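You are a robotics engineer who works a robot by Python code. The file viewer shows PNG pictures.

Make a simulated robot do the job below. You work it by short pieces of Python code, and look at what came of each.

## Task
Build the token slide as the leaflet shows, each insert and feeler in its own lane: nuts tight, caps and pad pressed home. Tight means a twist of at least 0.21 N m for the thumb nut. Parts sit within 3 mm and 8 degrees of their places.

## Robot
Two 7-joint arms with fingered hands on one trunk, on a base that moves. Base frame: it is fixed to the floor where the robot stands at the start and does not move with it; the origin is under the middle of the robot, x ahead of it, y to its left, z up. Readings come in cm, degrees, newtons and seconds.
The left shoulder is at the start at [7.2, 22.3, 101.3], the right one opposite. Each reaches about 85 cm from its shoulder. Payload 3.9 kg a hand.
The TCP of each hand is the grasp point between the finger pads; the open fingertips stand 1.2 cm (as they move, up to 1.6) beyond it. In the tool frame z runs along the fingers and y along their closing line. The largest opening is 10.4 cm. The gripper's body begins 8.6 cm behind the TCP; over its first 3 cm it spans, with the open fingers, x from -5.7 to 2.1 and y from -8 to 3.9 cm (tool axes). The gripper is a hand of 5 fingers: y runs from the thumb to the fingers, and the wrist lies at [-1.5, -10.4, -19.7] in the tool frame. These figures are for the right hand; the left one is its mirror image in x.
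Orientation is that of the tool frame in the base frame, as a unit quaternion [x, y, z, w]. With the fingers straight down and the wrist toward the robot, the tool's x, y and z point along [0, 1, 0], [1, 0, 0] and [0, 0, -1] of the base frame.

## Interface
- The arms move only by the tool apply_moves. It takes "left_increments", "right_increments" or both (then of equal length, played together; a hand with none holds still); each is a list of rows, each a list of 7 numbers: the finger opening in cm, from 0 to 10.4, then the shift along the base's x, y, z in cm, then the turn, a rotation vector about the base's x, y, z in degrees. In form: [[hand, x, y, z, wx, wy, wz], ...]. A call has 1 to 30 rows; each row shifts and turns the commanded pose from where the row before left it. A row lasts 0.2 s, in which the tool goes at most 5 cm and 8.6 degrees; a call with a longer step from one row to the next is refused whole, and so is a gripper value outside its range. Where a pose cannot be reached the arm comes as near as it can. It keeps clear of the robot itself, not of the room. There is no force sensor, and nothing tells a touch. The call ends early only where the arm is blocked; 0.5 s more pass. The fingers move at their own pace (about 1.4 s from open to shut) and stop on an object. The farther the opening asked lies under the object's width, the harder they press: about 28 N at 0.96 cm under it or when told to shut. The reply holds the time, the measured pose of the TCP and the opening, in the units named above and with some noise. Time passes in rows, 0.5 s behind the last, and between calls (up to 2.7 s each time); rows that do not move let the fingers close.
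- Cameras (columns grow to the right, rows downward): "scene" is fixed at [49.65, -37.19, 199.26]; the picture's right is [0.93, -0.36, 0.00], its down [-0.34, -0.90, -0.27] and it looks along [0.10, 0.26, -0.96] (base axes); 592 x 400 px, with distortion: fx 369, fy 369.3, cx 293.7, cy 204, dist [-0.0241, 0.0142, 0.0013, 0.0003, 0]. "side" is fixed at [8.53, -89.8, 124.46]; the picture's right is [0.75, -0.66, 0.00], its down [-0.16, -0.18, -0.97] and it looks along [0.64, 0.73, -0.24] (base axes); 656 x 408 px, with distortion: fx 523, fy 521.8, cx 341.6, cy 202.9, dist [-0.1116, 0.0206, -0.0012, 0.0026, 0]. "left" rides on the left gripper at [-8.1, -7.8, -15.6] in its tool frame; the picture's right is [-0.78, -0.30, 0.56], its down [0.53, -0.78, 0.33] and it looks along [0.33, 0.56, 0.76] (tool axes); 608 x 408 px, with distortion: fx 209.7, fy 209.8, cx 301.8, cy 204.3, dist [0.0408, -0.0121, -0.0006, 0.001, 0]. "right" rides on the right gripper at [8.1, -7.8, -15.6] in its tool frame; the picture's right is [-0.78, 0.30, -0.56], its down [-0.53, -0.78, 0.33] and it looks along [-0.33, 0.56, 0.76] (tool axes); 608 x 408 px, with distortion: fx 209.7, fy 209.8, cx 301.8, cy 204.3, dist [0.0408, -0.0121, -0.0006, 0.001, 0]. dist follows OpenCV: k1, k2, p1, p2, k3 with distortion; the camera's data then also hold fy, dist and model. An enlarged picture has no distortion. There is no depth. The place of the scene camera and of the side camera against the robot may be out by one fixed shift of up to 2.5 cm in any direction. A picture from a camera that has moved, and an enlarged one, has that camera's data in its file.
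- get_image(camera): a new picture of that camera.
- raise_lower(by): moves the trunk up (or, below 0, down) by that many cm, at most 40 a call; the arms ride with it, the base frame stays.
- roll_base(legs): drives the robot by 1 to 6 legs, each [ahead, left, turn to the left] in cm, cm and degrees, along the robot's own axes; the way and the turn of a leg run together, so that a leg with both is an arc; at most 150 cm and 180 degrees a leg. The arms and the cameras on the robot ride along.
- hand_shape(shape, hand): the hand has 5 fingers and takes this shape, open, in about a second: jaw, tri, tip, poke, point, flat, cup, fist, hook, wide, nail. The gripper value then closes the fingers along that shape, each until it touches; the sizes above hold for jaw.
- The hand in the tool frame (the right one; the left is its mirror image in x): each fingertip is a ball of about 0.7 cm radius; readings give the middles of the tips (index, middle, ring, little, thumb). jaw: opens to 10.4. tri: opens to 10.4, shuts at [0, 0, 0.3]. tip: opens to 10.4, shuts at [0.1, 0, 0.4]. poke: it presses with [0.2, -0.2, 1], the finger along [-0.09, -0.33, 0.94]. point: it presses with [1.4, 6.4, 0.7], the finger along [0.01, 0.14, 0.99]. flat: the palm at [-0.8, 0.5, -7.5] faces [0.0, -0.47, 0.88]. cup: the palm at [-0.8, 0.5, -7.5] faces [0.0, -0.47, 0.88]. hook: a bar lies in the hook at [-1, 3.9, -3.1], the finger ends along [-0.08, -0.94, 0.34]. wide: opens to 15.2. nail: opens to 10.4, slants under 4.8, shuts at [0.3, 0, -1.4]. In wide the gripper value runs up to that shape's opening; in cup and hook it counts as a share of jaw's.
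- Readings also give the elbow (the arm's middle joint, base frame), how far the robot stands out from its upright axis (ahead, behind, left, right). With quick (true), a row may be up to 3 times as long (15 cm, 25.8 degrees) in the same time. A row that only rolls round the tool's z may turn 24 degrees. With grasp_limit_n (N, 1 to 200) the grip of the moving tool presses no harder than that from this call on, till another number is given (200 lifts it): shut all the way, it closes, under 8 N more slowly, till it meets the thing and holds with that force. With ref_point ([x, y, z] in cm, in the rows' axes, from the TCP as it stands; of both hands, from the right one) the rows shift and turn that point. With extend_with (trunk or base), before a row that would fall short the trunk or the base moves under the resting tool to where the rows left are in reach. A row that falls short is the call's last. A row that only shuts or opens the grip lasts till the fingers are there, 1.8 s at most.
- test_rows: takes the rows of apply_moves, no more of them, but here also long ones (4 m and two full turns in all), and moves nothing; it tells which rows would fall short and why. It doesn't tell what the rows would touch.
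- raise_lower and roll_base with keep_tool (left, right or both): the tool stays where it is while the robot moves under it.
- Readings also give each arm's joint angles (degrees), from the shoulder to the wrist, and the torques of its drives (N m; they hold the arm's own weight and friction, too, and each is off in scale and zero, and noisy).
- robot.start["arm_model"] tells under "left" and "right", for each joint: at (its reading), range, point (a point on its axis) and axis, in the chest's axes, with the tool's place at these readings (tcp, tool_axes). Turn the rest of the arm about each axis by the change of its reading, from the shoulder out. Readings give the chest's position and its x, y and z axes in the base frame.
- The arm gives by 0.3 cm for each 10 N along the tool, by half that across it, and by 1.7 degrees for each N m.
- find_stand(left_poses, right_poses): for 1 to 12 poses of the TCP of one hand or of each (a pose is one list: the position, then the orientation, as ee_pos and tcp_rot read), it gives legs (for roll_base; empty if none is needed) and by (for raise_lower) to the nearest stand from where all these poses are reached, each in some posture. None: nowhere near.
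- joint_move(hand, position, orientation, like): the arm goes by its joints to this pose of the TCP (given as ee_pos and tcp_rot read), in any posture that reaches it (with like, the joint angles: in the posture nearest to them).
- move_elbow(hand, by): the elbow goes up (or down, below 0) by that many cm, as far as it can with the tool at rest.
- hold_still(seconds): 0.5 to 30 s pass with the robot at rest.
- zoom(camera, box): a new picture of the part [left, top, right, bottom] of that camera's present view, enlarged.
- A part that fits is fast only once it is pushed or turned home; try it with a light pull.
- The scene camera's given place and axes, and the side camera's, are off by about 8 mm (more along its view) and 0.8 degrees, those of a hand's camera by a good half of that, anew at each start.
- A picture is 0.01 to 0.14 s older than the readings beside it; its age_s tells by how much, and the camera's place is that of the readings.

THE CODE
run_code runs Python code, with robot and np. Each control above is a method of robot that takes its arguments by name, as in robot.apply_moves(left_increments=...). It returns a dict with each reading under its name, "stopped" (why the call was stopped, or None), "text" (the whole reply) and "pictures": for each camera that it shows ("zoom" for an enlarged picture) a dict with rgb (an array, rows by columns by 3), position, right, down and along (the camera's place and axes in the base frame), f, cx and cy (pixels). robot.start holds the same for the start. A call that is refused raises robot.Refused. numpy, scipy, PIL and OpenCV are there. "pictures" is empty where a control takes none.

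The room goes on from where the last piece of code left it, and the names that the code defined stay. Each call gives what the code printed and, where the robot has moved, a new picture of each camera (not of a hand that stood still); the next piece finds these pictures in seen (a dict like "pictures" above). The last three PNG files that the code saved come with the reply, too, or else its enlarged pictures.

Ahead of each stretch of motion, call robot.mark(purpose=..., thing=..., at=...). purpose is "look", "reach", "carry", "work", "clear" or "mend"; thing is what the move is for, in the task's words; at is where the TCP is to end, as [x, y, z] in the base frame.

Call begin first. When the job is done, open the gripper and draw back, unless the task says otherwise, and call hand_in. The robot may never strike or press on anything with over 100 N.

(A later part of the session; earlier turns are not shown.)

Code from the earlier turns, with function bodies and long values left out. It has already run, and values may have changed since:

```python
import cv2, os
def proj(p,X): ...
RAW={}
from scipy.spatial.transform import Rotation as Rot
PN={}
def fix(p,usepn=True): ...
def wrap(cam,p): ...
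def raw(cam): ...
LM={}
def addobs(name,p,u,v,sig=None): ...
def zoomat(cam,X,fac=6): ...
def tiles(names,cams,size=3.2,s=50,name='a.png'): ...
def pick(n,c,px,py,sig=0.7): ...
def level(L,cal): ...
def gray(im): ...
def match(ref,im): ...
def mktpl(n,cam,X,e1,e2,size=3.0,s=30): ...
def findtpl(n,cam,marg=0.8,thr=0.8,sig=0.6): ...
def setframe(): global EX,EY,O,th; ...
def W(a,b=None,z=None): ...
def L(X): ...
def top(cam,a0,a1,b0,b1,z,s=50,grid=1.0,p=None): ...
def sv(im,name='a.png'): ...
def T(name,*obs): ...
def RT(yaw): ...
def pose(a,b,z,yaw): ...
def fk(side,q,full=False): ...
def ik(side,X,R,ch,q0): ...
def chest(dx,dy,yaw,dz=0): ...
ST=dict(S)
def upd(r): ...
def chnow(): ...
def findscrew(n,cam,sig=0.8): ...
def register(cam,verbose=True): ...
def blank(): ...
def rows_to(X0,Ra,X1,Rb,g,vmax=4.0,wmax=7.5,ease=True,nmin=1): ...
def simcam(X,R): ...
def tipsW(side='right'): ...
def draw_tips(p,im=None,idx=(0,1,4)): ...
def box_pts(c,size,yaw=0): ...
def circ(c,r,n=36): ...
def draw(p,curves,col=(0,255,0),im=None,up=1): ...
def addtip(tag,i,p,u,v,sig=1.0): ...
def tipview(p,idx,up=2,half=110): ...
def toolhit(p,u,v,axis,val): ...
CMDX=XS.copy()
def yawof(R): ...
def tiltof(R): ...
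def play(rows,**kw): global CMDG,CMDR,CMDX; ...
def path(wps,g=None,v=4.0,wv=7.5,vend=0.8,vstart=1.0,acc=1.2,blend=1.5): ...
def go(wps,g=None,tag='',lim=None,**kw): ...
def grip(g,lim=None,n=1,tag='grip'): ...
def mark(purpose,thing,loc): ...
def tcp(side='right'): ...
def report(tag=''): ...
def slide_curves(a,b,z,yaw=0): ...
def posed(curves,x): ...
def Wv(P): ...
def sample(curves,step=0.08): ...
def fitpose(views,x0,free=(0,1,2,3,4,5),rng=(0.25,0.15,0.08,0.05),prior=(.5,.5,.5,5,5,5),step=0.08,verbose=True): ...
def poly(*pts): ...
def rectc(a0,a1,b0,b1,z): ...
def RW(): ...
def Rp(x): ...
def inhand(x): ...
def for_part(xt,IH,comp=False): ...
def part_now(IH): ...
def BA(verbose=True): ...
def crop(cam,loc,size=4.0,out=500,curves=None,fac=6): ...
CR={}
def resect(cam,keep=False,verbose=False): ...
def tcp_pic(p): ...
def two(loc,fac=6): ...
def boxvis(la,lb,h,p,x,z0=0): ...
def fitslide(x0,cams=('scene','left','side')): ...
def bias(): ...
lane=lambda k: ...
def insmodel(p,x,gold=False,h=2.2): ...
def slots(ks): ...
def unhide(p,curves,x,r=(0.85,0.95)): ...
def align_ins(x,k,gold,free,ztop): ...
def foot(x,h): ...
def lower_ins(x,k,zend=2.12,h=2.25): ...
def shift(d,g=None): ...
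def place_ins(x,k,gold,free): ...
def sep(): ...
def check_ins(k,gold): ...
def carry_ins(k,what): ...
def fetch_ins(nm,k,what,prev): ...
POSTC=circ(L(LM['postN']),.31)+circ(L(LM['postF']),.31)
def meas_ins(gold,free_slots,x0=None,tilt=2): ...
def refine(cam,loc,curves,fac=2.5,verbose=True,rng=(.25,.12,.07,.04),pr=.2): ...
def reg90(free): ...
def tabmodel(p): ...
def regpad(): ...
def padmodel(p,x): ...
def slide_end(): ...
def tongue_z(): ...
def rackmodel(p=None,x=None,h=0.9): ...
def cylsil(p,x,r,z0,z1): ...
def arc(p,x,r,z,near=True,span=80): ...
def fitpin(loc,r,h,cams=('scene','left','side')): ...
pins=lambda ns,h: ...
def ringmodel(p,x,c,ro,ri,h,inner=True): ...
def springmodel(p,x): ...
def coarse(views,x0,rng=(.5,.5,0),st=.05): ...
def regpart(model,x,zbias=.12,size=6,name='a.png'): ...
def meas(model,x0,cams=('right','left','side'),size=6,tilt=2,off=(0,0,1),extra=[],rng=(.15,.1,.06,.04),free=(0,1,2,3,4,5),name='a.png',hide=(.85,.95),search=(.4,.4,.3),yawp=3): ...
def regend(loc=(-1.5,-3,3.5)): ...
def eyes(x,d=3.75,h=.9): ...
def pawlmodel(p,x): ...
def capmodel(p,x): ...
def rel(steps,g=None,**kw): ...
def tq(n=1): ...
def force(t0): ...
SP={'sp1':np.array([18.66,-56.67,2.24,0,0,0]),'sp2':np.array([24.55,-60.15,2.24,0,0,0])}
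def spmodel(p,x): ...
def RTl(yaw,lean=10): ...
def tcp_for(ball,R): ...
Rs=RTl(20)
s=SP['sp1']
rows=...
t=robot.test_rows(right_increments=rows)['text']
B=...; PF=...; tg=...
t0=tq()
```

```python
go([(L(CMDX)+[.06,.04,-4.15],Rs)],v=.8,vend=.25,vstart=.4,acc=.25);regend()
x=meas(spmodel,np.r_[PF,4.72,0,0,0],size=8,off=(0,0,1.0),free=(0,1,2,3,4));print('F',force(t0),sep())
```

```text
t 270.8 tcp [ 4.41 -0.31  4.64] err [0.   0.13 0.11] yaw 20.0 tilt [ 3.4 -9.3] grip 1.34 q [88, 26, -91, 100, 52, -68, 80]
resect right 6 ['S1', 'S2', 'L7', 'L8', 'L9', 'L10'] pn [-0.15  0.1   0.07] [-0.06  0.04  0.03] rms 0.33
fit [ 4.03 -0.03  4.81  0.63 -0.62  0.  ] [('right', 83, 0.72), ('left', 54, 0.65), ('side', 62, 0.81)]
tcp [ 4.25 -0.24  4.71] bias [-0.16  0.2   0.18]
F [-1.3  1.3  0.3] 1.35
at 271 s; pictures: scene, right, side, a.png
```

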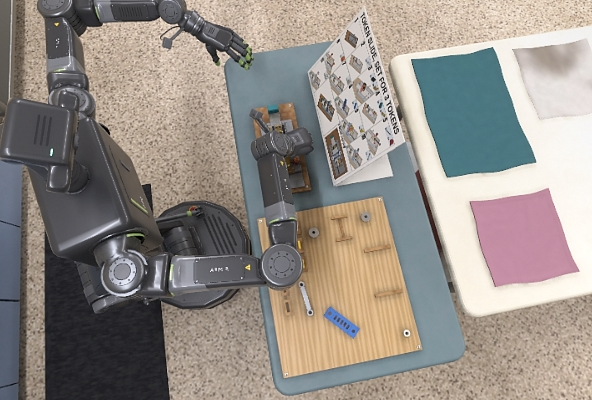

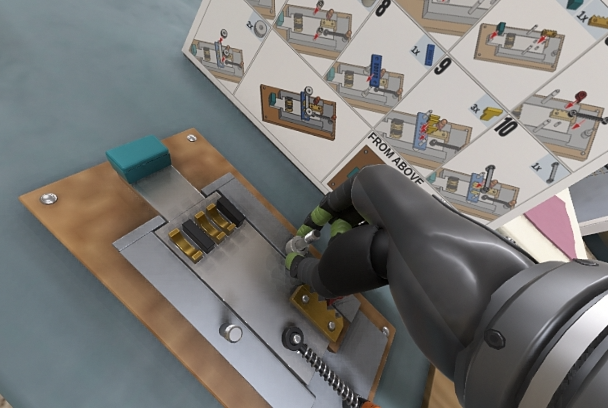

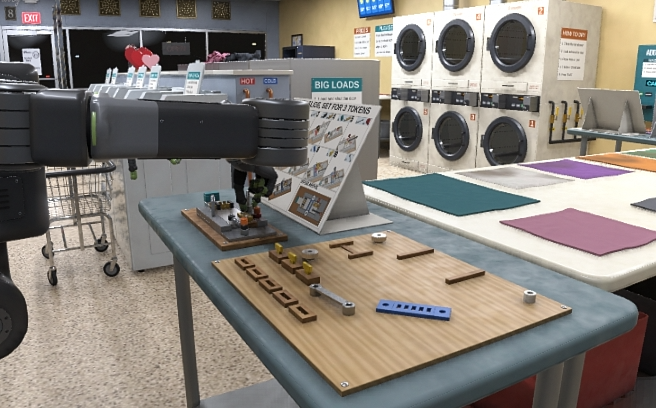

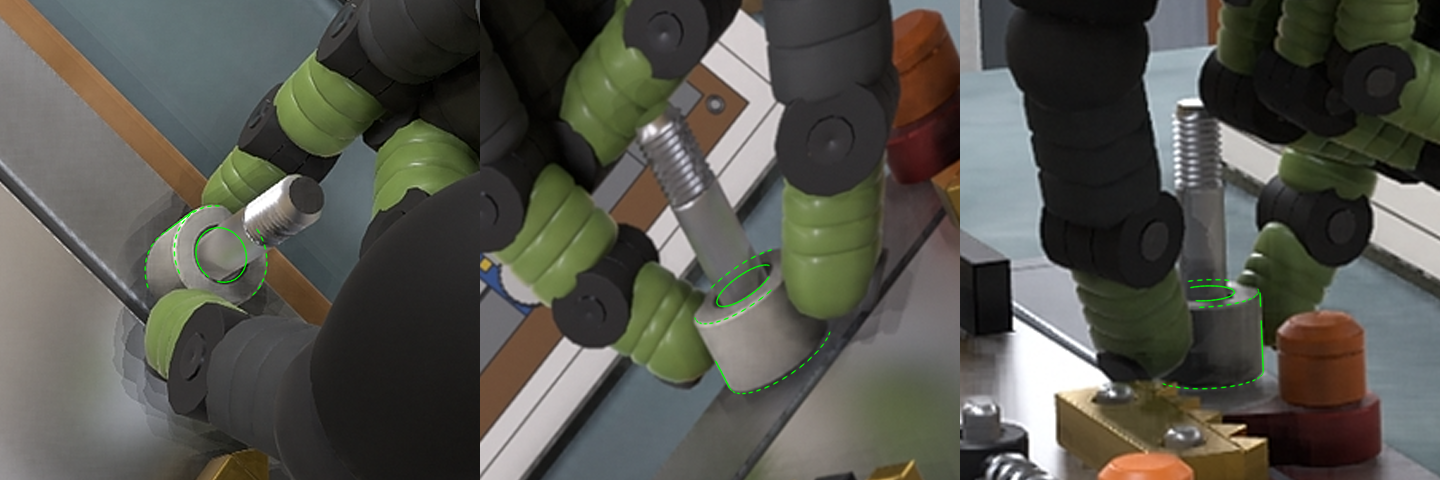

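```python
rel([(0,0,-.14)]);mark('clear','spacer',np.r_[PF,10])
play([[2.6,0,0,0,0,0,0]]*2)
Rs2=RTl(15);B=np.array([-.3,.2,.05])
s=SP['sp2'];tg=tcp_for((s[0],s[1],1.92),Rs2)
c=L(CMDX)
rows=path([(np.r_[c[:2],10.3],Rs,2.6),(np.r_[c[:2]+[.8,-6],10.6],Rs,2.7),(tg+[-1,3,4.2]-B,Rs2,2.7),(tg+[0,0,1.9]-B,Rs2,2.7)],vend=.5,vstart=.8,blend=1.0)
t=robot.test_rows(right_increments=rows)['text'];print(t[:200])
if 'every row' in t:
    mark('reach','spacer',tg);play(rows,grasp_limit_n=8);report();B=regpart(spmodel,s,size=5)
```

```text
right hand would fall short: row 20, 21 (row 20: the arm is stretched; short by 0.8 cm and 0.0 degrees; the last pose is in reach with the trunk moved by -5.0 cm; with extend_with the robot looks for
at 273 s; pictures: scene, right, side
```

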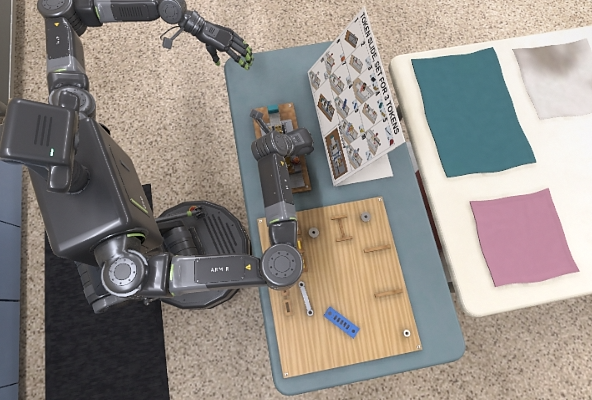

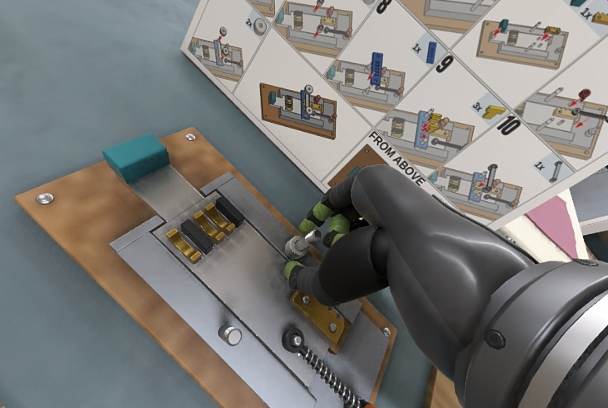

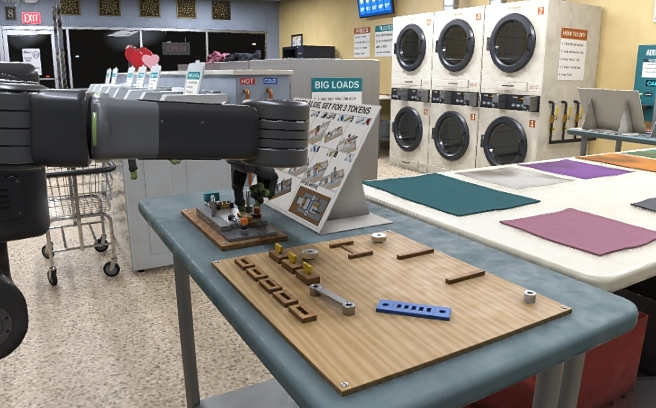

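```python
for y_ in (5,-5,-15,-25,-35):
    Rs2=RTl(y_);tg=tcp_for((s[0],s[1],1.92),Rs2)
    rows=path([(np.r_[c[:2],10.3],Rs,2.6),(np.r_[c[:2]+[.8,-6],10.6],Rs,2.7),(tg+[-1,3,4.2]-B,Rs2,2.7),(tg+[0,0,1.9]-B,Rs2,2.7),(tg+[.6,-.6,-.1]-B,Rs2,2.7)],vend=.5,vstart=.8,blend=1.0)
    print(y_,robot.test_rows(right_increments=rows)['text'][:130].split('\n')[0])
```

```text
5 every row is in reach
-5 every row is in reach
-15 every row is in reach
-25 every row is in reach
-35 every row is in reach
at 273 s; pictures: scene, side
```

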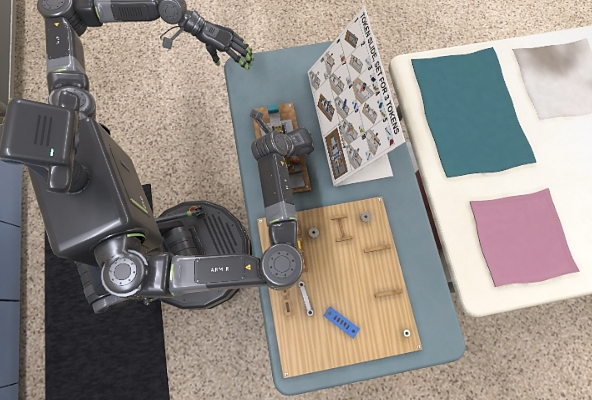

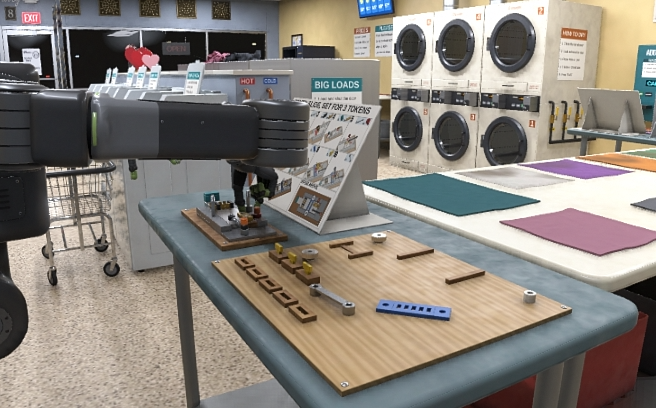

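```python
Rs2=RTl(-5);tg=tcp_for((s[0],s[1],1.92),Rs2)
rows=path([(np.r_[c[:2],10.3],Rs,2.6),(np.r_[c[:2]+[.8,-6],10.6],Rs,2.7),(tg+[-1,3,4.2]-B,Rs2,2.7),(tg+[0,0,1.9]-B,Rs2,2.7)],vend=.5,vstart=.8,blend=1.0)
mark('reach','spacer',tg);play(rows,grasp_limit_n=8);report();B=regpart(spmodel,s,size=5)
```

```text
t 278.3 tcp [ 24.74 -60.31   4.12] err [-0.19  0.18  0.04] yaw -5.3 tilt [-0.7 -9.7] grip 2.54 q [82, 64, -81, 41, 100, -50, -4]
fit [ 24.69 -60.01   2.24   0.     0.     0.  ] [('right', 99, 0.91)]
tcp [ 24.61 -60.45   4.18] bias [-0.33  0.04  0.09] [-0.07, 2.14, 0.45] [-0.14, -2.12, 0.33]
at 278 s; pictures: scene, right, side, a.png
```

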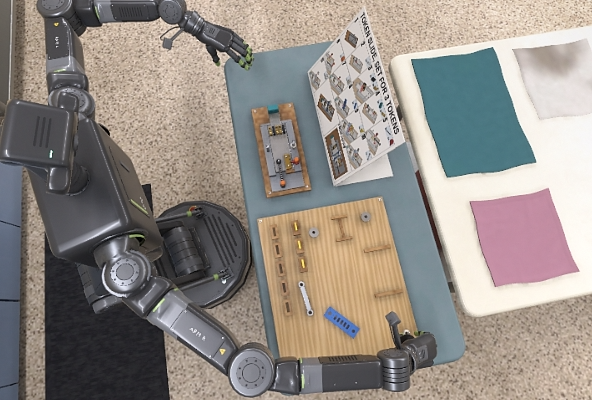

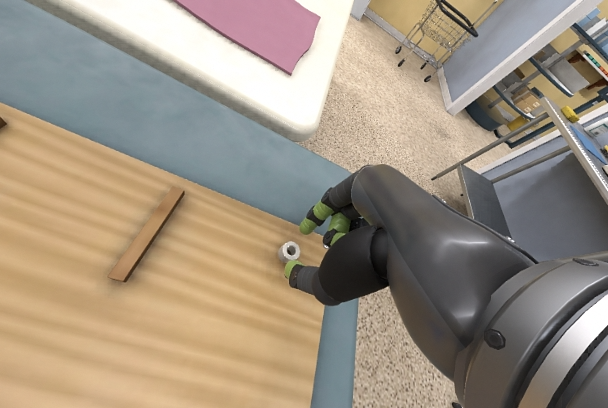

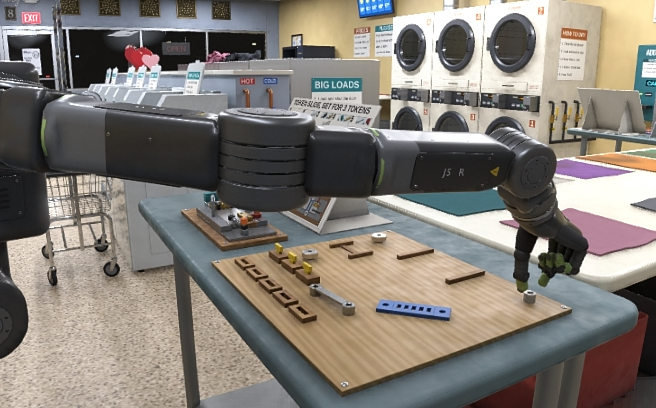

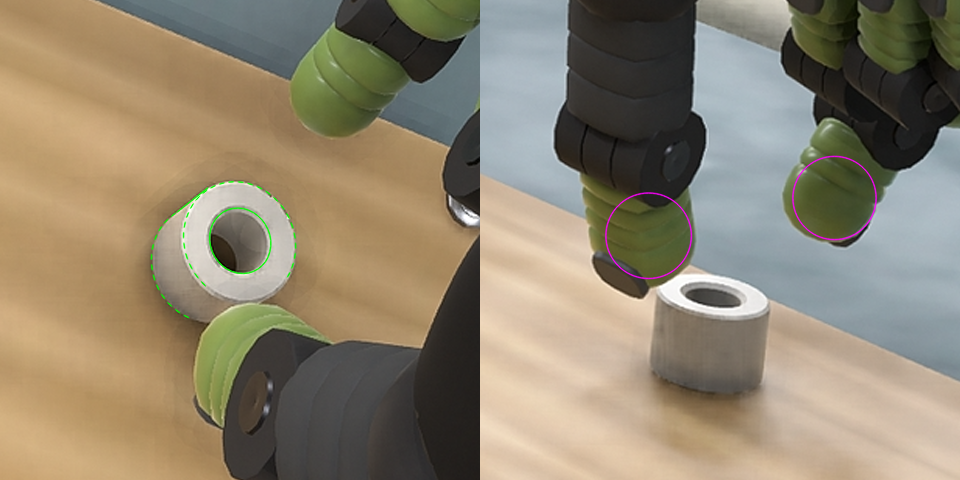

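```python
go([(tg-B,Rs2,2.6)],v=.7,vend=.3,vstart=.5)
grip(0,lim=8);print('sep',sep())
if 1.1<sep()<1.7:
    PNr=np.array([-3.99,0]);B=np.array([-.2,.35,.05]);Rs=RTl(38);tg=tcp_for(np.r_[PNr,8.55+1.07],Rs)
    rows=path([(L(CMDX)+[0,0,4],Rs2),(tg+[1.5,-7,1.2]-B,Rs),(tg-B+[0,0,.8],Rs),(tg-B,Rs)],vend=.4,blend=3)
    t=robot.test_rows(right_increments=rows+[[0,0,0,-5,0,0,0]])['text'];print(t[:200])
    if 'every row' in t:
        mark('carry','spacer',tcp_for(np.r_[PNr,4.4],Rs));play(rows);report();regend()
        x=meas(spmodel,np.r_[PNr,10,0,0,0],size=5,off=(0,0,-1.4),free=(0,1,2,3,4),extra=circ((*PNr,8.09),.31))
```

```text
t 279.6 tcp [ 24.92 -60.23   2.32] err [-0.05  0.09  0.18] yaw -5.4 tilt [-0.9 -9.7] grip 2.44 q [79, 64, -80, 40, 101, -48, -5]
grip t 280.9 tcp [ 24.9  -60.26   2.31] err [-0.07  0.07  0.17] yaw -5.5 tilt [-0.9 -9.7] grip 1.39 q [79, 64, -80, 40, 101, -48, -5]
  tips [[0.09, 1.17, 0.35], [-0.9, -0.24, -5.17], [-2.57, -0.63, -5.96], [-3.6, -0.82, -6.58], [-0.04, -1.45, 0.13]]
sep 1.2200000000000002
every row is in reach
right fingertips at the last pose, as now bent (base frame): [[60.9, 9.2, 94.5], [60.5, 6.8, 99.9], [61.0, 5.1, 100.4], [61.4, 4.0, 100.8], [58.6, 7.9, 94.7]]
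 t 286.3 tcp [-3.76 -0.17 10.01] err [-0.12  0.22  0.13] yaw 37.7 tilt [ 6. -8.] grip 1.17 q [92, 30, -87, 113, 61, -68, 70]
resect right 10 ['S1', 'S2', 'S4', 'L1', 'L4', 'L5', 'L6', 'L7', 'L9', 'L10'] pn [-0.04  0.11  0.04] [ 0.06  0.05 -0.03] rms 0.25
fit [-4.02 -0.04 10.05 -1.06 -0.41  0.  ] [('right', 92, 0.89), ('left', 66, 0.97), ('side', 60, 0.78)]
tcp [-3.81 -0.07 10.05] bias [-0.18  0.32  0.17]
at 286 s; pictures: scene, right, side, a.png
```

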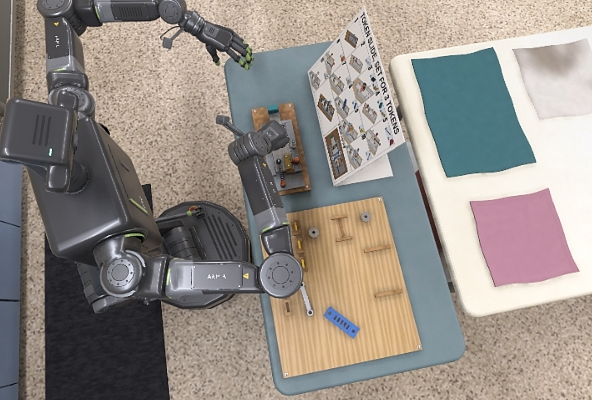

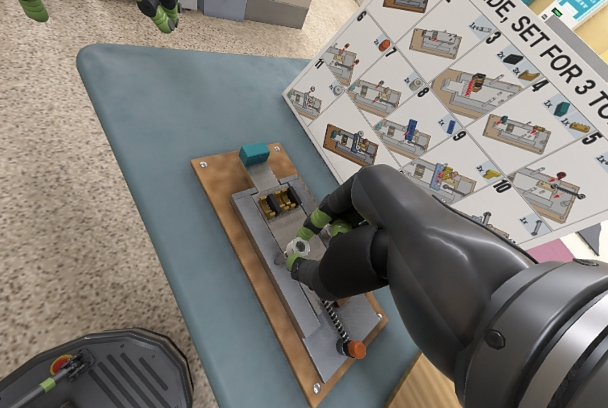

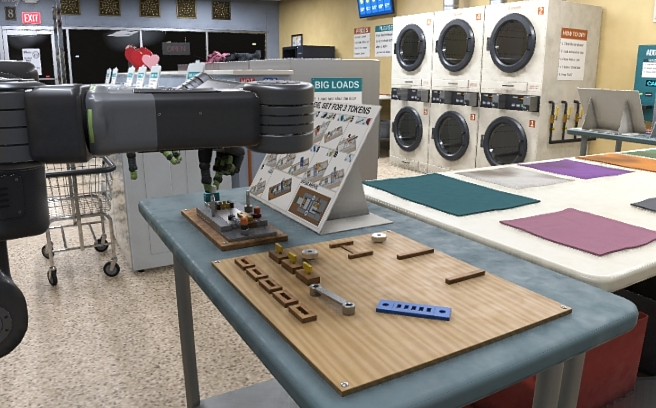

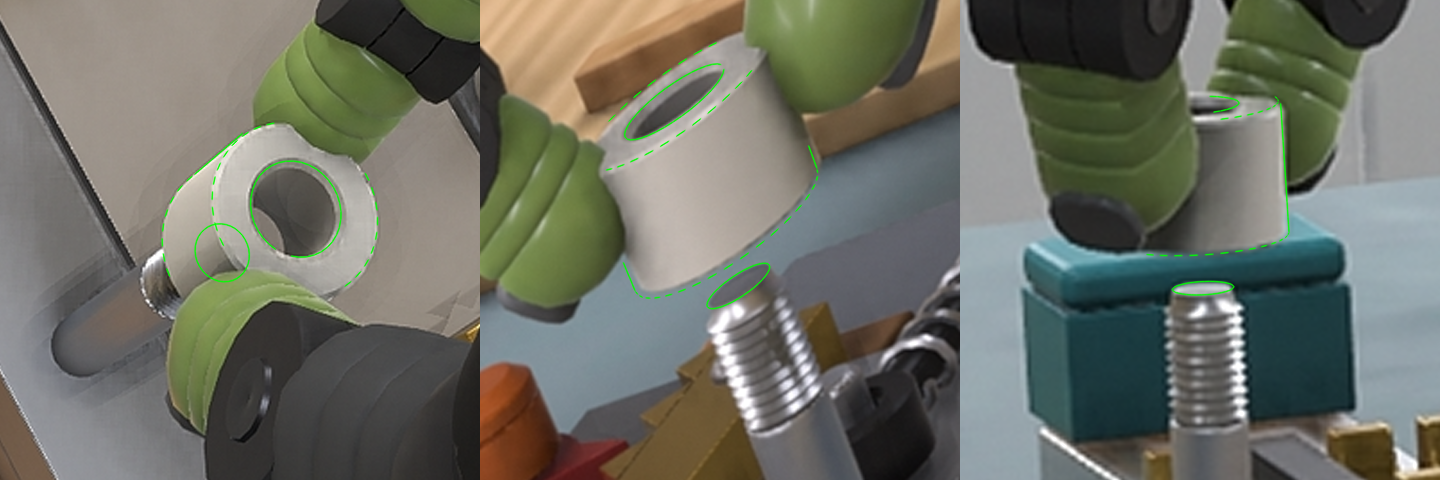

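```python
t0=tq()
rel([(.03,.05,-.2),(0,0,-.25),(0,0,-.25),(0,0,-.3),(0,0,-.35)]);report();regend()
x=meas(spmodel,np.r_[PNr,8.72,0,0,0],size=5,off=(0,0,-1.0),free=(0,1,2,3,4),name='b.png');print('F',force(t0),sep())
if x[2]<8.95 and np.abs(x[:2]-PNr).max()<.15 and np.abs(x[3:5]).max()<5:
    go([(L(CMDX)+[(PNr[0]-x[0])*.7,(PNr[1]-x[1])*.7+.05,4.7-x[2]],Rs)],v=.8,vend=.2,vstart=.4,acc=.25);regend()
    x=meas(spmodel,np.r_[PNr,4.72,0,0,0],size=8,off=(0,0,1.0),free=(0,1,2,3,4));print('F',force(t0),sep())
```

```text
t 287.7 tcp [-3.8   0.01  8.67] err [-0.2   0.35  0.14] yaw 37.7 tilt [ 6. -8.] grip 1.16 q [90, 30, -88, 113, 59, -67, 70]
resect right 11 ['S1', 'S2', 'S4', 'L1', 'L4', 'L5', 'L6', 'L7', 'L8', 'L9', 'L10'] pn [ 0.06 -0.02  0.05] [-0.04  0.01 -0.01] rms 0.27
fit [-3.94  0.02  8.73 -0.87  0.15  0.  ] [('right', 84, 0.86), ('left', 52, 0.9), ('side', 61, 0.77)]
tcp [-3.74 -0.    8.72] bias [-0.14  0.33  0.19]
F [ 0.4 -0.2 -0.2] 1.2799999999999998
 t 289.5 tcp [-3.62 -0.01  4.65] err [0.01 0.29 0.15] yaw 37.7 tilt [ 6.  -8.1] grip 1.17 q [87, 30, -91, 113, 54, -64, 72]
resect right 8 ['S1', 'S2', 'L4', 'L6', 'L7', 'L8', 'L9', 'L10'] pn [-0.12 -0.03  0.05] [-0.05 -0.01 -0.02] rms 0.21
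fit [-4.01 -0.    4.74 -0.46 -0.72  0.  ] [('right', 88, 0.9), ('left', 38, 0.76), ('side', 38, 0.63)]
tcp [-3.74 -0.07  4.71] bias [-0.1   0.24  0.2 ]
F [-0.3 -0.5  2. ] 1.2000000000000002
at 290 s; pictures: scene, right, side, b.png, a.png
```

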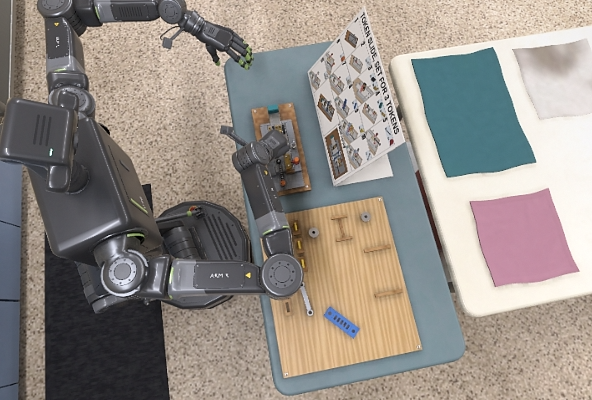

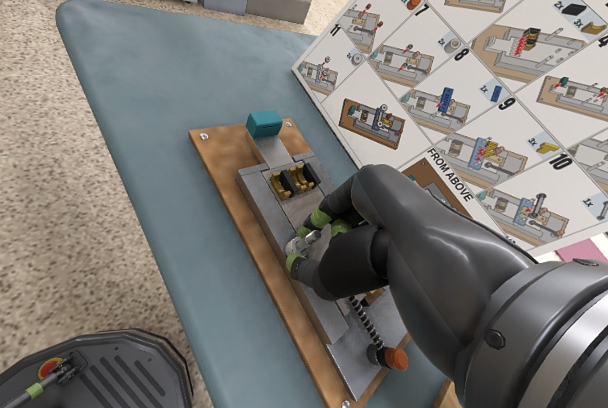

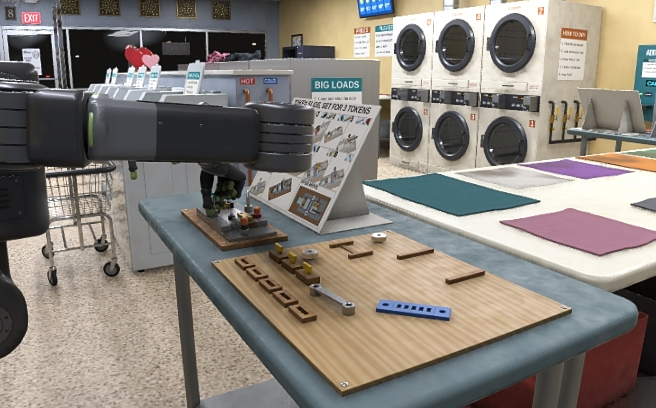

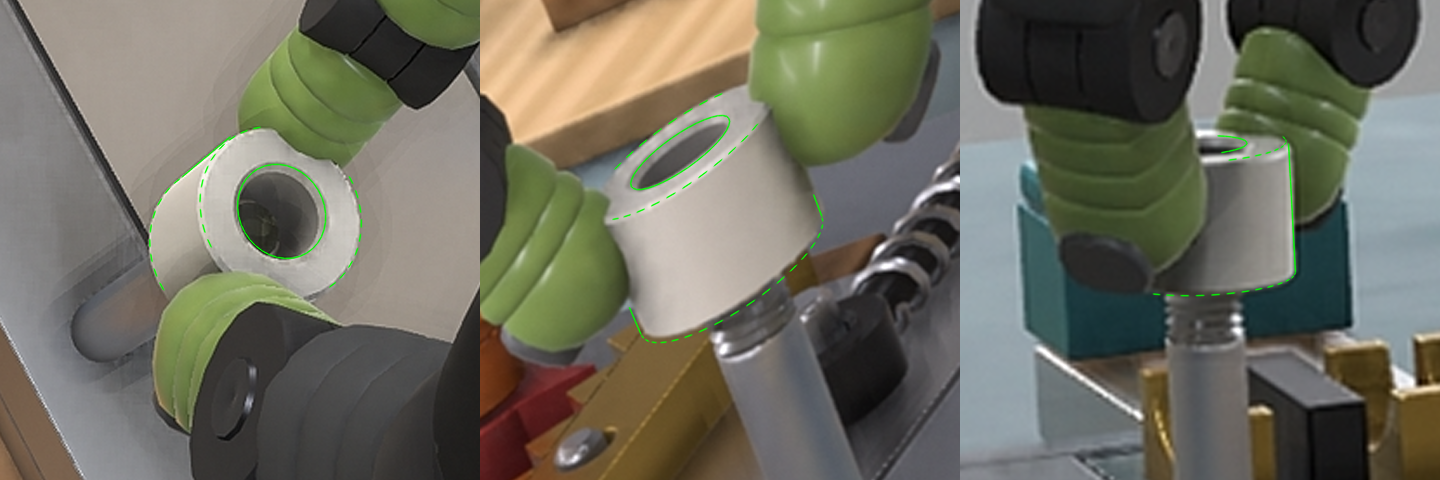

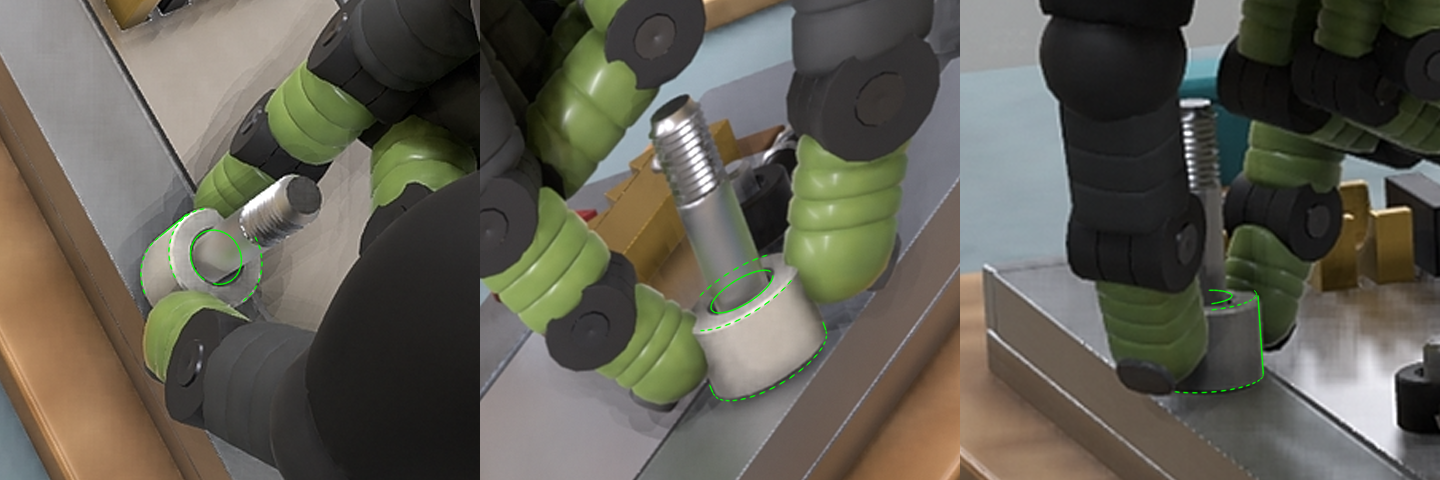

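```python
r=robot.zoom(camera='right',box=[290,50,490,200]);a=r['pictures']['zoom']['rgb']
r=robot.zoom(camera='right',box=[410,110,590,245]);b=r['pictures']['zoom']['rgb']
print(a.shape,b.shape)
sv(np.asarray(a),'a.png');sv(np.asarray(b),'b.png')
raw('scene');raw('side')
c=np.array([7.56,-53.97,1.46])
sv(np.hstack([crop('scene',c,13,640,fac=6),crop('side',c,13,640,fac=6)]),'c.png')
```

```text
(410, 608, 3) (410, 608, 3)
at 290 s; pictures: a.png, b.png, c.png
```

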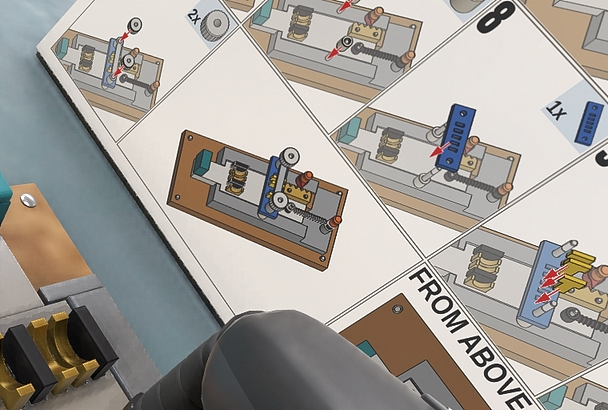

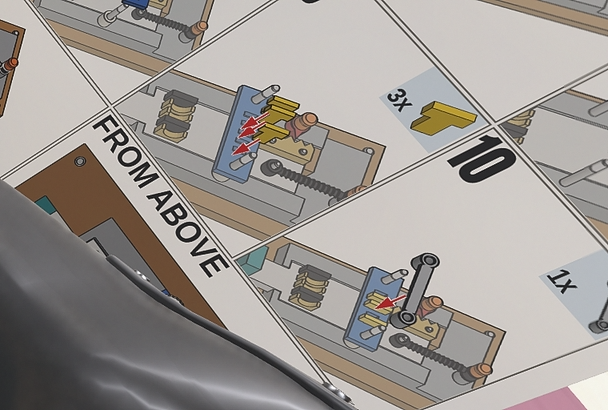

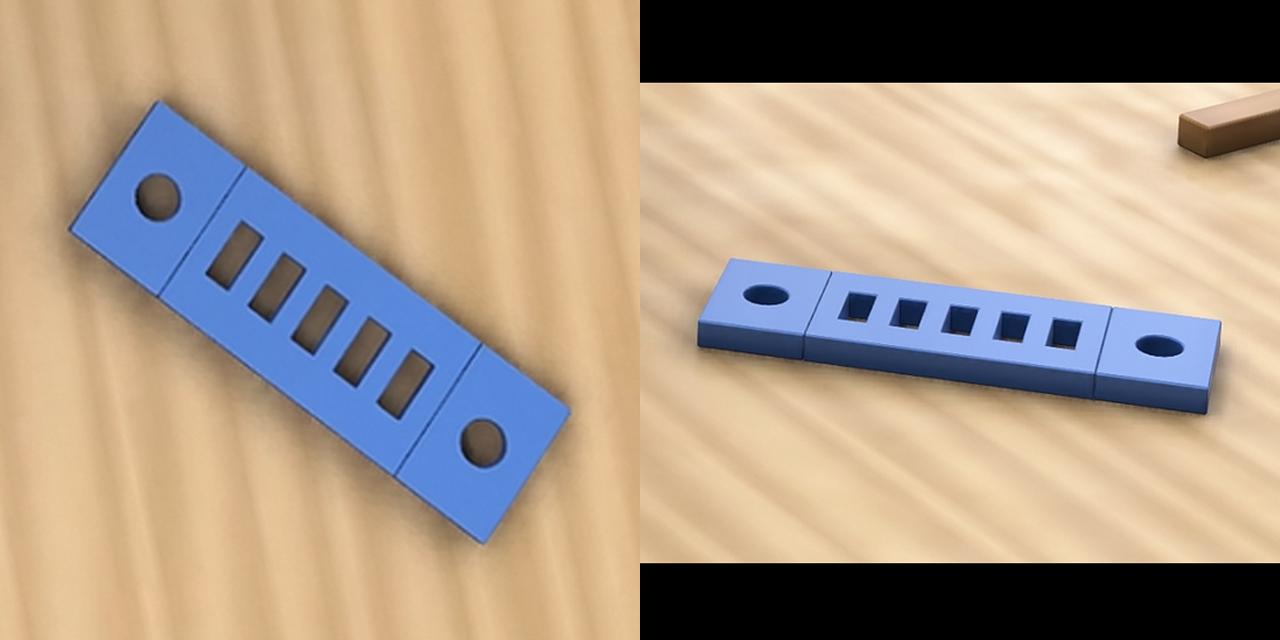

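```python
def platemodel(p,x,Lx=5.1,Wy=1.58,sl=(.27,.7),off=0):
    """top face at z=0, long axis x"""
    R=Rot.from_euler('xyz',x[3:],degrees=True).as_matrix();v=R.T@(L(p['position'])-np.array(x[:3]))
    cs=poly((-Lx,-Wy,0),(Lx,-Wy,0),(Lx,Wy,0),(-Lx,Wy,0),(-Lx,-Wy,0))
    for s_ in(-1,1):
        cs+=circ((4*s_,0,0),.48)
        if v[1]*s_>Wy: cs+=poly((-Lx,s_*Wy,-.6),(Lx,s_*Wy,-.6))
        if v[0]*s_>Lx: cs+=poly((s_*Lx,-Wy,-.6),(s_*Lx,Wy,-.6))
    for k in range(-2,3):
        a=k*1.05;cs+=poly((a-sl[0],off-sl[1],0),(a+sl[0],off-sl[1],0),(a+sl[0],off+sl[1],0),(a-sl[0],off+sl[1],0),(a-sl[0],off-sl[1],0))
    return cs
xb=np.array([7.56,-53.97,1.46,0,0,-47.1])
ps=two(xb[:3]);vs=[(p,platemodel(p,xb)) for p in ps]
xb=fitpose(vs,xb,free=(0,1,2,5),rng=(.15,.1,.06))
def rectify(p,x,w,h,s=100,z=0):
    u,v=np.meshgrid((np.arange(int(w*s))+.5)/s-w/2,h/2-(np.arange(int(h*s))+.5)/s)
    P=np.c_[u.ravel(),v.ravel(),np.full(u.size,z)];q=proj(p,Wv(posed([P],x)[0])).reshape(*u.shape,2).astype('float32')
    return cv2.remap(np.asarray(p['rgb']).astype('uint8'),q[...,0],q[...,1],cv2.INTER_CUBIC)
ims=[rectify(p,xb,12,4.4) for p in ps]
for im in ims:
    for t in np.arange(-5,5.1,1): cv2.line(im,(int(600+t*100),215),(int(600+t*100),225),(255,0,0),1)
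    cv2.line(im,(0,220),(1200,220),(255,0,0),1)
sv(np.vstack(ims),'a.png')
```

```text
fit [  7.56 -53.96   1.46   0.     0.   -47.12] [('scene', 615, 0.79), ('side', 525, 0.87)]
at 290 s; pictures: a.png
```

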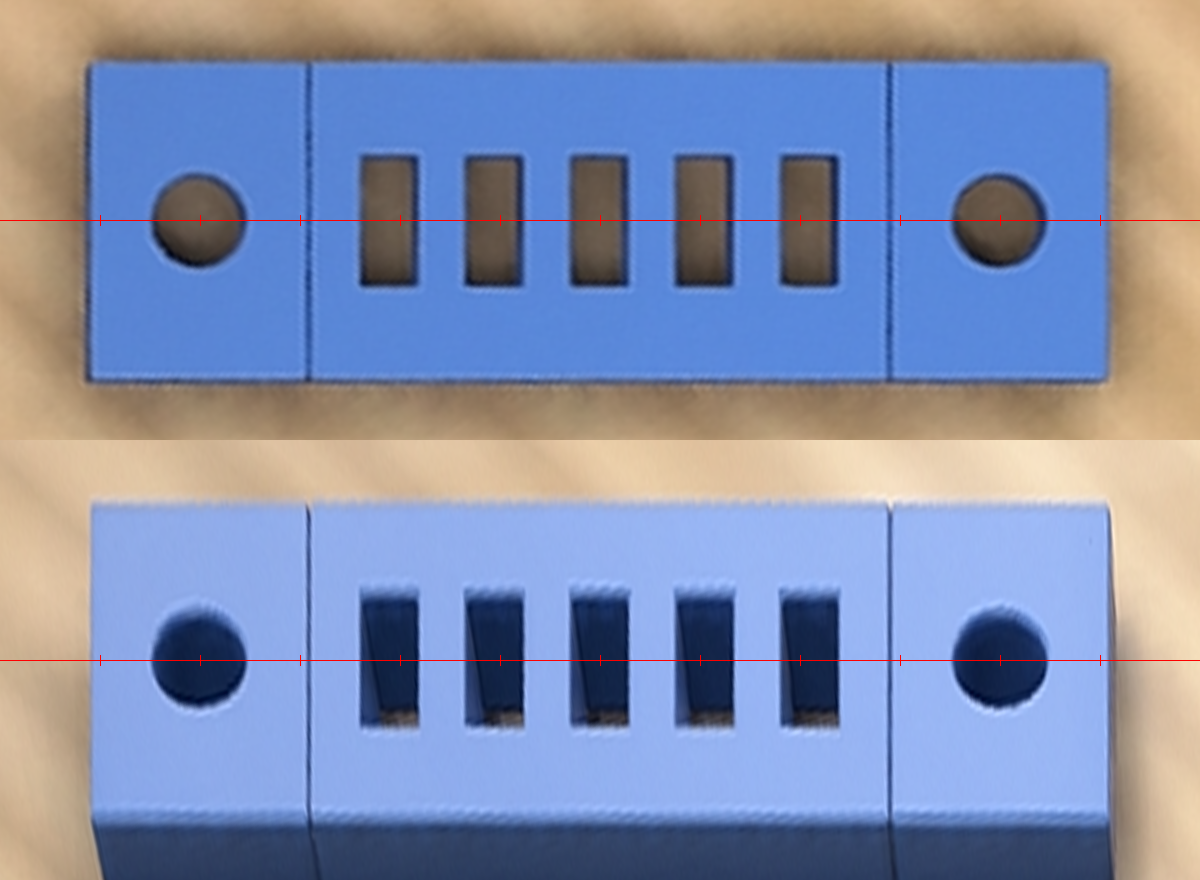

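```python
def platemodel(p,x,Lx=5.1,Wy=1.6,sl=(.3,.675),off=0):
    R=Rot.from_euler('xyz',x[3:],degrees=True).as_matrix();v=R.T@(L(p['position'])-np.array(x[:3]))
    cs=poly((-Lx,-Wy,0),(Lx,-Wy,0),(Lx,Wy,0),(-Lx,Wy,0),(-Lx,-Wy,0))
    for s_ in(-1,1):
        cs+=circ((4*s_,0,0),.48)
        if v[1]*s_>Wy: cs+=poly((-Lx,s_*Wy,-.6),(Lx,s_*Wy,-.6))
        if v[0]*s_>Lx: cs+=poly((s_*Lx,-Wy,-.6),(s_*Lx,Wy,-.6))
    for k in range(-2,3):
        a=k*1.05;cs+=poly((a-sl[0],off-sl[1],0),(a+sl[0],off-sl[1],0),(a+sl[0],off+sl[1],0),(a-sl[0],off+sl[1],0),(a-sl[0],off-sl[1],0))
    return cs
rel([(0,0,-.08)]);mark('clear','spacer',np.r_[PNr,10])
play([[2.6,0,0,0,0,0,0]]*2)
yw=xb[5]+90;B=np.array([-.26,.19,.1]);c=L(CMDX);tg=np.r_[xb[:2],4.2]
rows=path([(np.r_[c[:2],10.3],Rs,2.6),(np.r_[c[:2]+[.8,-6],10.6],Rs,3.4),(tg+[-.5,3,3]-B,yw,4.2),(tg-B,yw,4.2)],vend=.6,vstart=.8,blend=1.0)
t=robot.test_rows(right_increments=rows)['text'];print(t[:200])
if 'every row' in t:
    mark('reach','blue plate',np.r_[xb[:2],1.5]);play(rows,grasp_limit_n=5)
    r=upd(robot.hand_shape(shape='nail',hand='right'));CMDG=ST['right_grip_width'];report();print(ST['right_fingertips'])
    B=regpart(platemodel,xb,size=11)
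```

```text
every row is in reach
right fingertips at the last pose, as now bent (base frame): [[63.2, -45.3, 93.7], [61.6, -47.3, 98.9], [62.3, -48.9, 99.8], [62.9, -49.9, 100.4], [59.8, -47.5, 93.8]]
 t 296.7 tcp [  7.83 -54.21   4.18] err [ 0.01 -0.07  0.08] yaw 42.6 tilt [ 0.1 -0.2] grip 9.67 q [79, 91, -84, 87, 114, -53, -41]
[[0.06, 5.82, 0.16], [-0.83, -0.43, -4.63], [-2.55, -0.69, -5.57], [-3.57, -0.78, -6.24], [-0.02, -5.74, 0.06]]
fit [  7.69 -53.92   1.46   0.     0.   -47.12] [('right', 1167, 0.87)]
tcp [  7.7  -54.25   4.21] bias [-0.12 -0.1   0.11] [0.06, 5.82, 0.16] [-0.02, -5.74, 0.06]
at 300 s; pictures: scene, right, side, a.png
```

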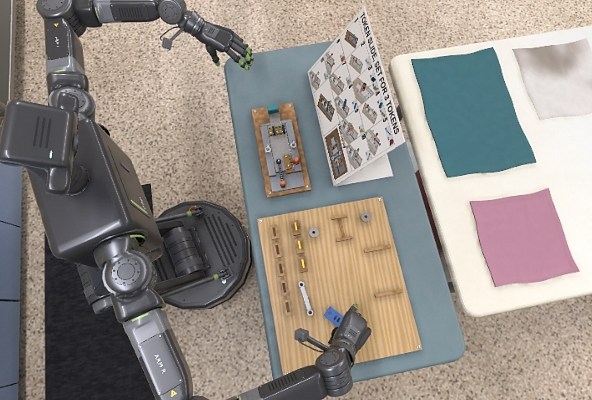

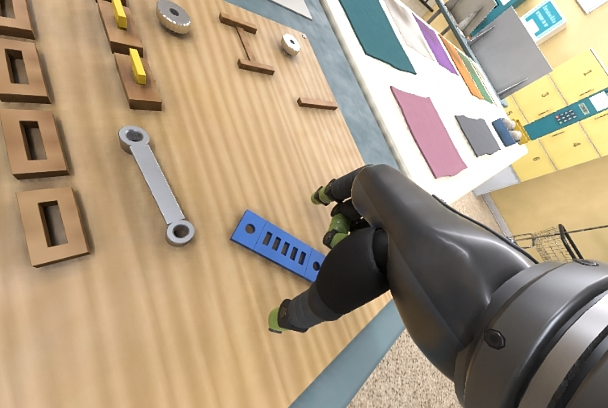

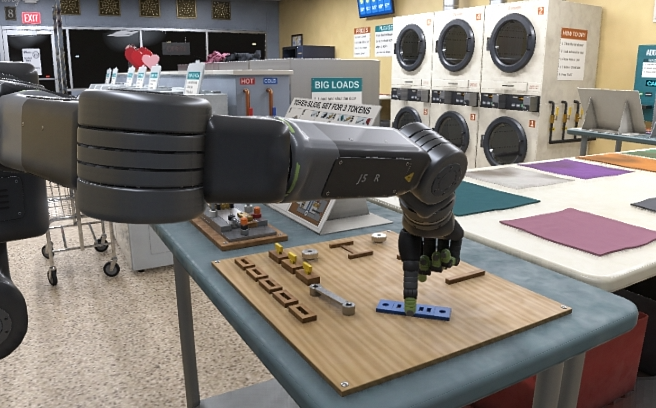

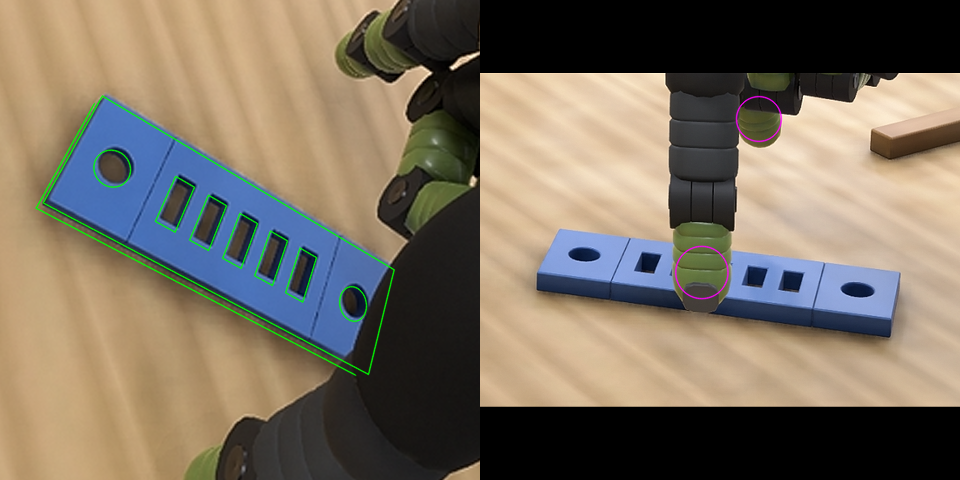

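```python
def regpart2(model,x,size=11,free=(0,1,2),name='a.png',hide=(.85,.95),zb=None):
    """register the right camera on a part whose pose is known; gives the bias"""
    raw('right');k=RAW['right']['key'];PN.pop(k,None);fix(RAW['right']);PN[k]=np.zeros(6)
    p=zoomat('right',W(x[:3]),min(6,6*3.5/size));m=unhide(p,model(p,x),x,hide)
    y=fitpose([(p,m)],coarse([(p,m)],x),free=free,rng=(.1,.06,.04),step=.05,prior=(.5,.5,.2,2,2,2))
    PN[k][:3]-=RW()@(y[:3]-x[:3]);fix(RAW['right'])
    raw('side');crop('side',np.array(x[:3])+[0,0,1],size,480)
    sv(np.hstack([crop('right',x[:3],size+2,480,posed(m,x),fac=min(6,6*3.5/size)),draw_tips(CR['side'],idx=(0,4))]),name)
    print('tcp',L(tcp()[0]).round(2),'bias',bias().round(2),ST['right_fingertips'][0],ST['right_fingertips'][4]);return bias()
B=regpart2(platemodel,xb,name='b.png')
go([(np.r_[xb[:2],3.0]-[B[0],B[1],.1],yw,4.2)],g=4.2,v=.4,vend=.3,vstart=.3)
B=regpart2(platemodel,xb,size=8)
```

```text
fit [  7.74 -53.91   1.34   0.     0.   -47.12] [('right', 630, 0.92)]
tcp [  7.66 -54.26   4.29] bias [-0.17 -0.11  0.19] [0.06, 5.82, 0.16] [-0.02, -5.74, 0.06]
 t 307.5 tcp [  7.7  -53.67   2.91] err [-0.02  0.18  0.01] yaw 42.6 tilt [ 0.1 -0. ] grip 4.17 q [78, 91, -85, 88, 114, -51, -41]
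fit [  7.73 -53.98   1.3    0.     0.   -47.12] [('right', 446, 0.98)]
tcp [  7.54 -53.65   3.06] bias [-0.19  0.2   0.16] [0.1, 2.79, -1.37] [0.15, -2.86, -1.53]
at 308 s; pictures: scene, right, side, b.png, a.png
```

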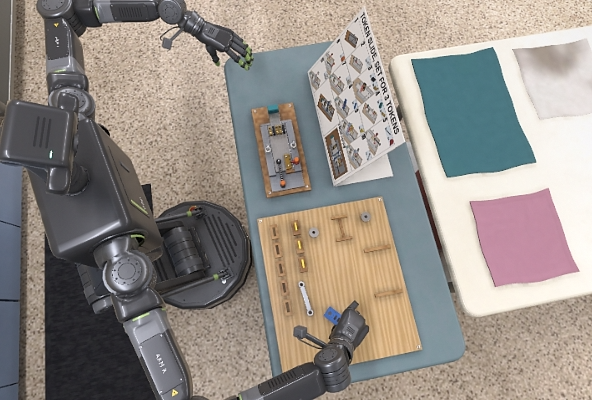

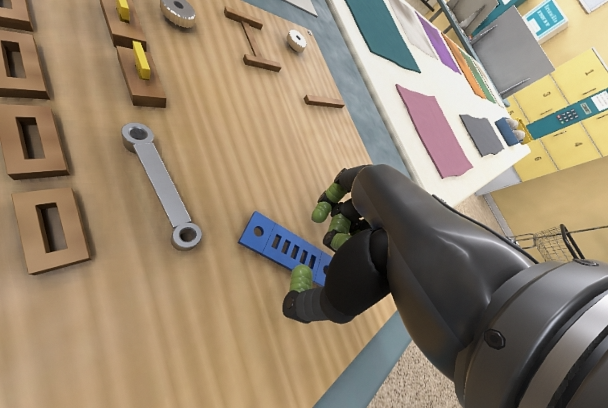

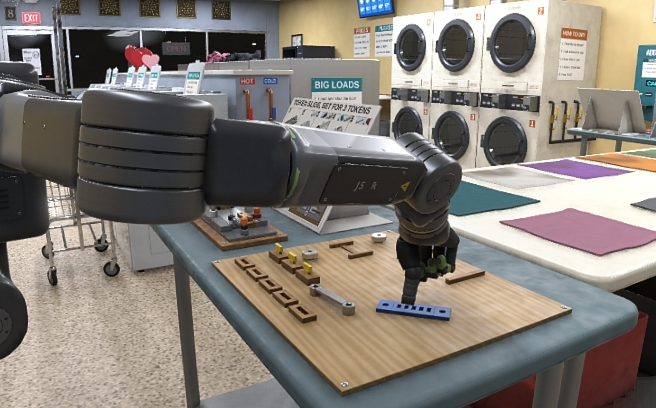

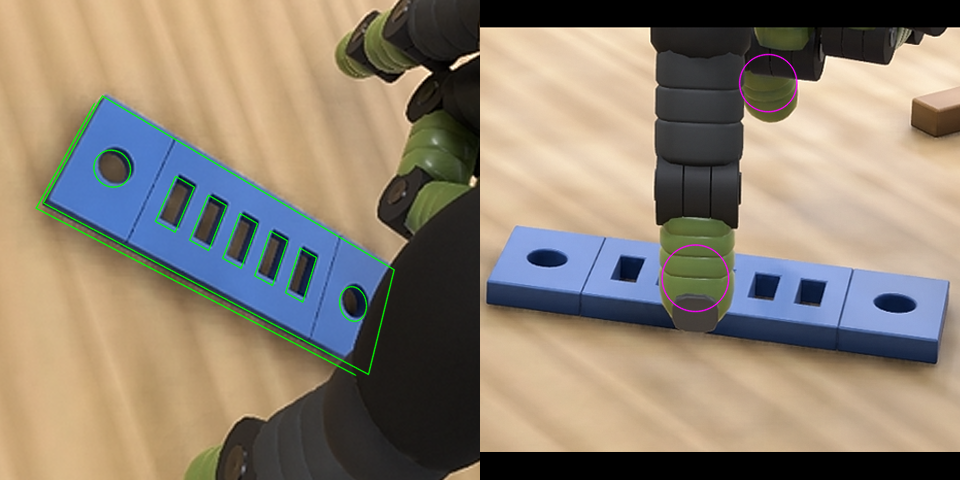

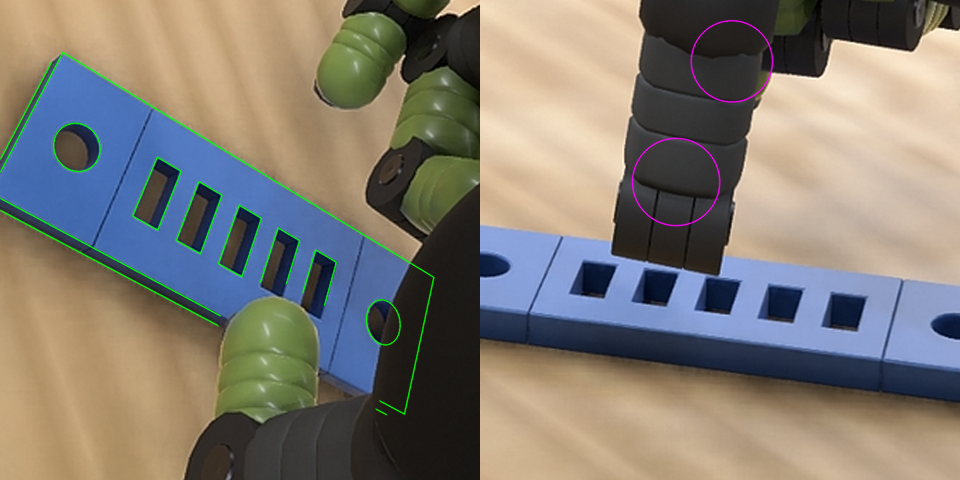

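```python
t0=tq()
tg=np.r_[xb[:2],0.15]-RW().T@RT(yw)@np.array([.15,0,0])
go([(tg-np.array([B[0],B[1]-.06,.14])+[0,0,1.2],yw,4.2),(tg-np.array([B[0],B[1]-.06,.14]),yw,4.2)],v=.7,vend=.2,vstart=.5,acc=.25)
B=regpart2(platemodel,xb,size=8);print(force(t0))
```

```text
t 309.0 tcp [  7.74 -54.08   0.25] err [-0.11  0.13  0.24] yaw 42.5 tilt [-0.1 -0.2] grip 4.18 q [75, 90, -87, 86, 118, -46, -45]
fit [  7.68 -53.95   1.42   0.     0.   -47.12] [('right', 453, 0.96)]
tcp [  7.62 -54.09   0.29] bias [-0.23  0.12  0.28] [0.13, 2.69, -1.46] [0.15, -2.86, -1.53]
[3.5 1.9 1.3]
at 309 s; pictures: scene, right, side, a.png
```

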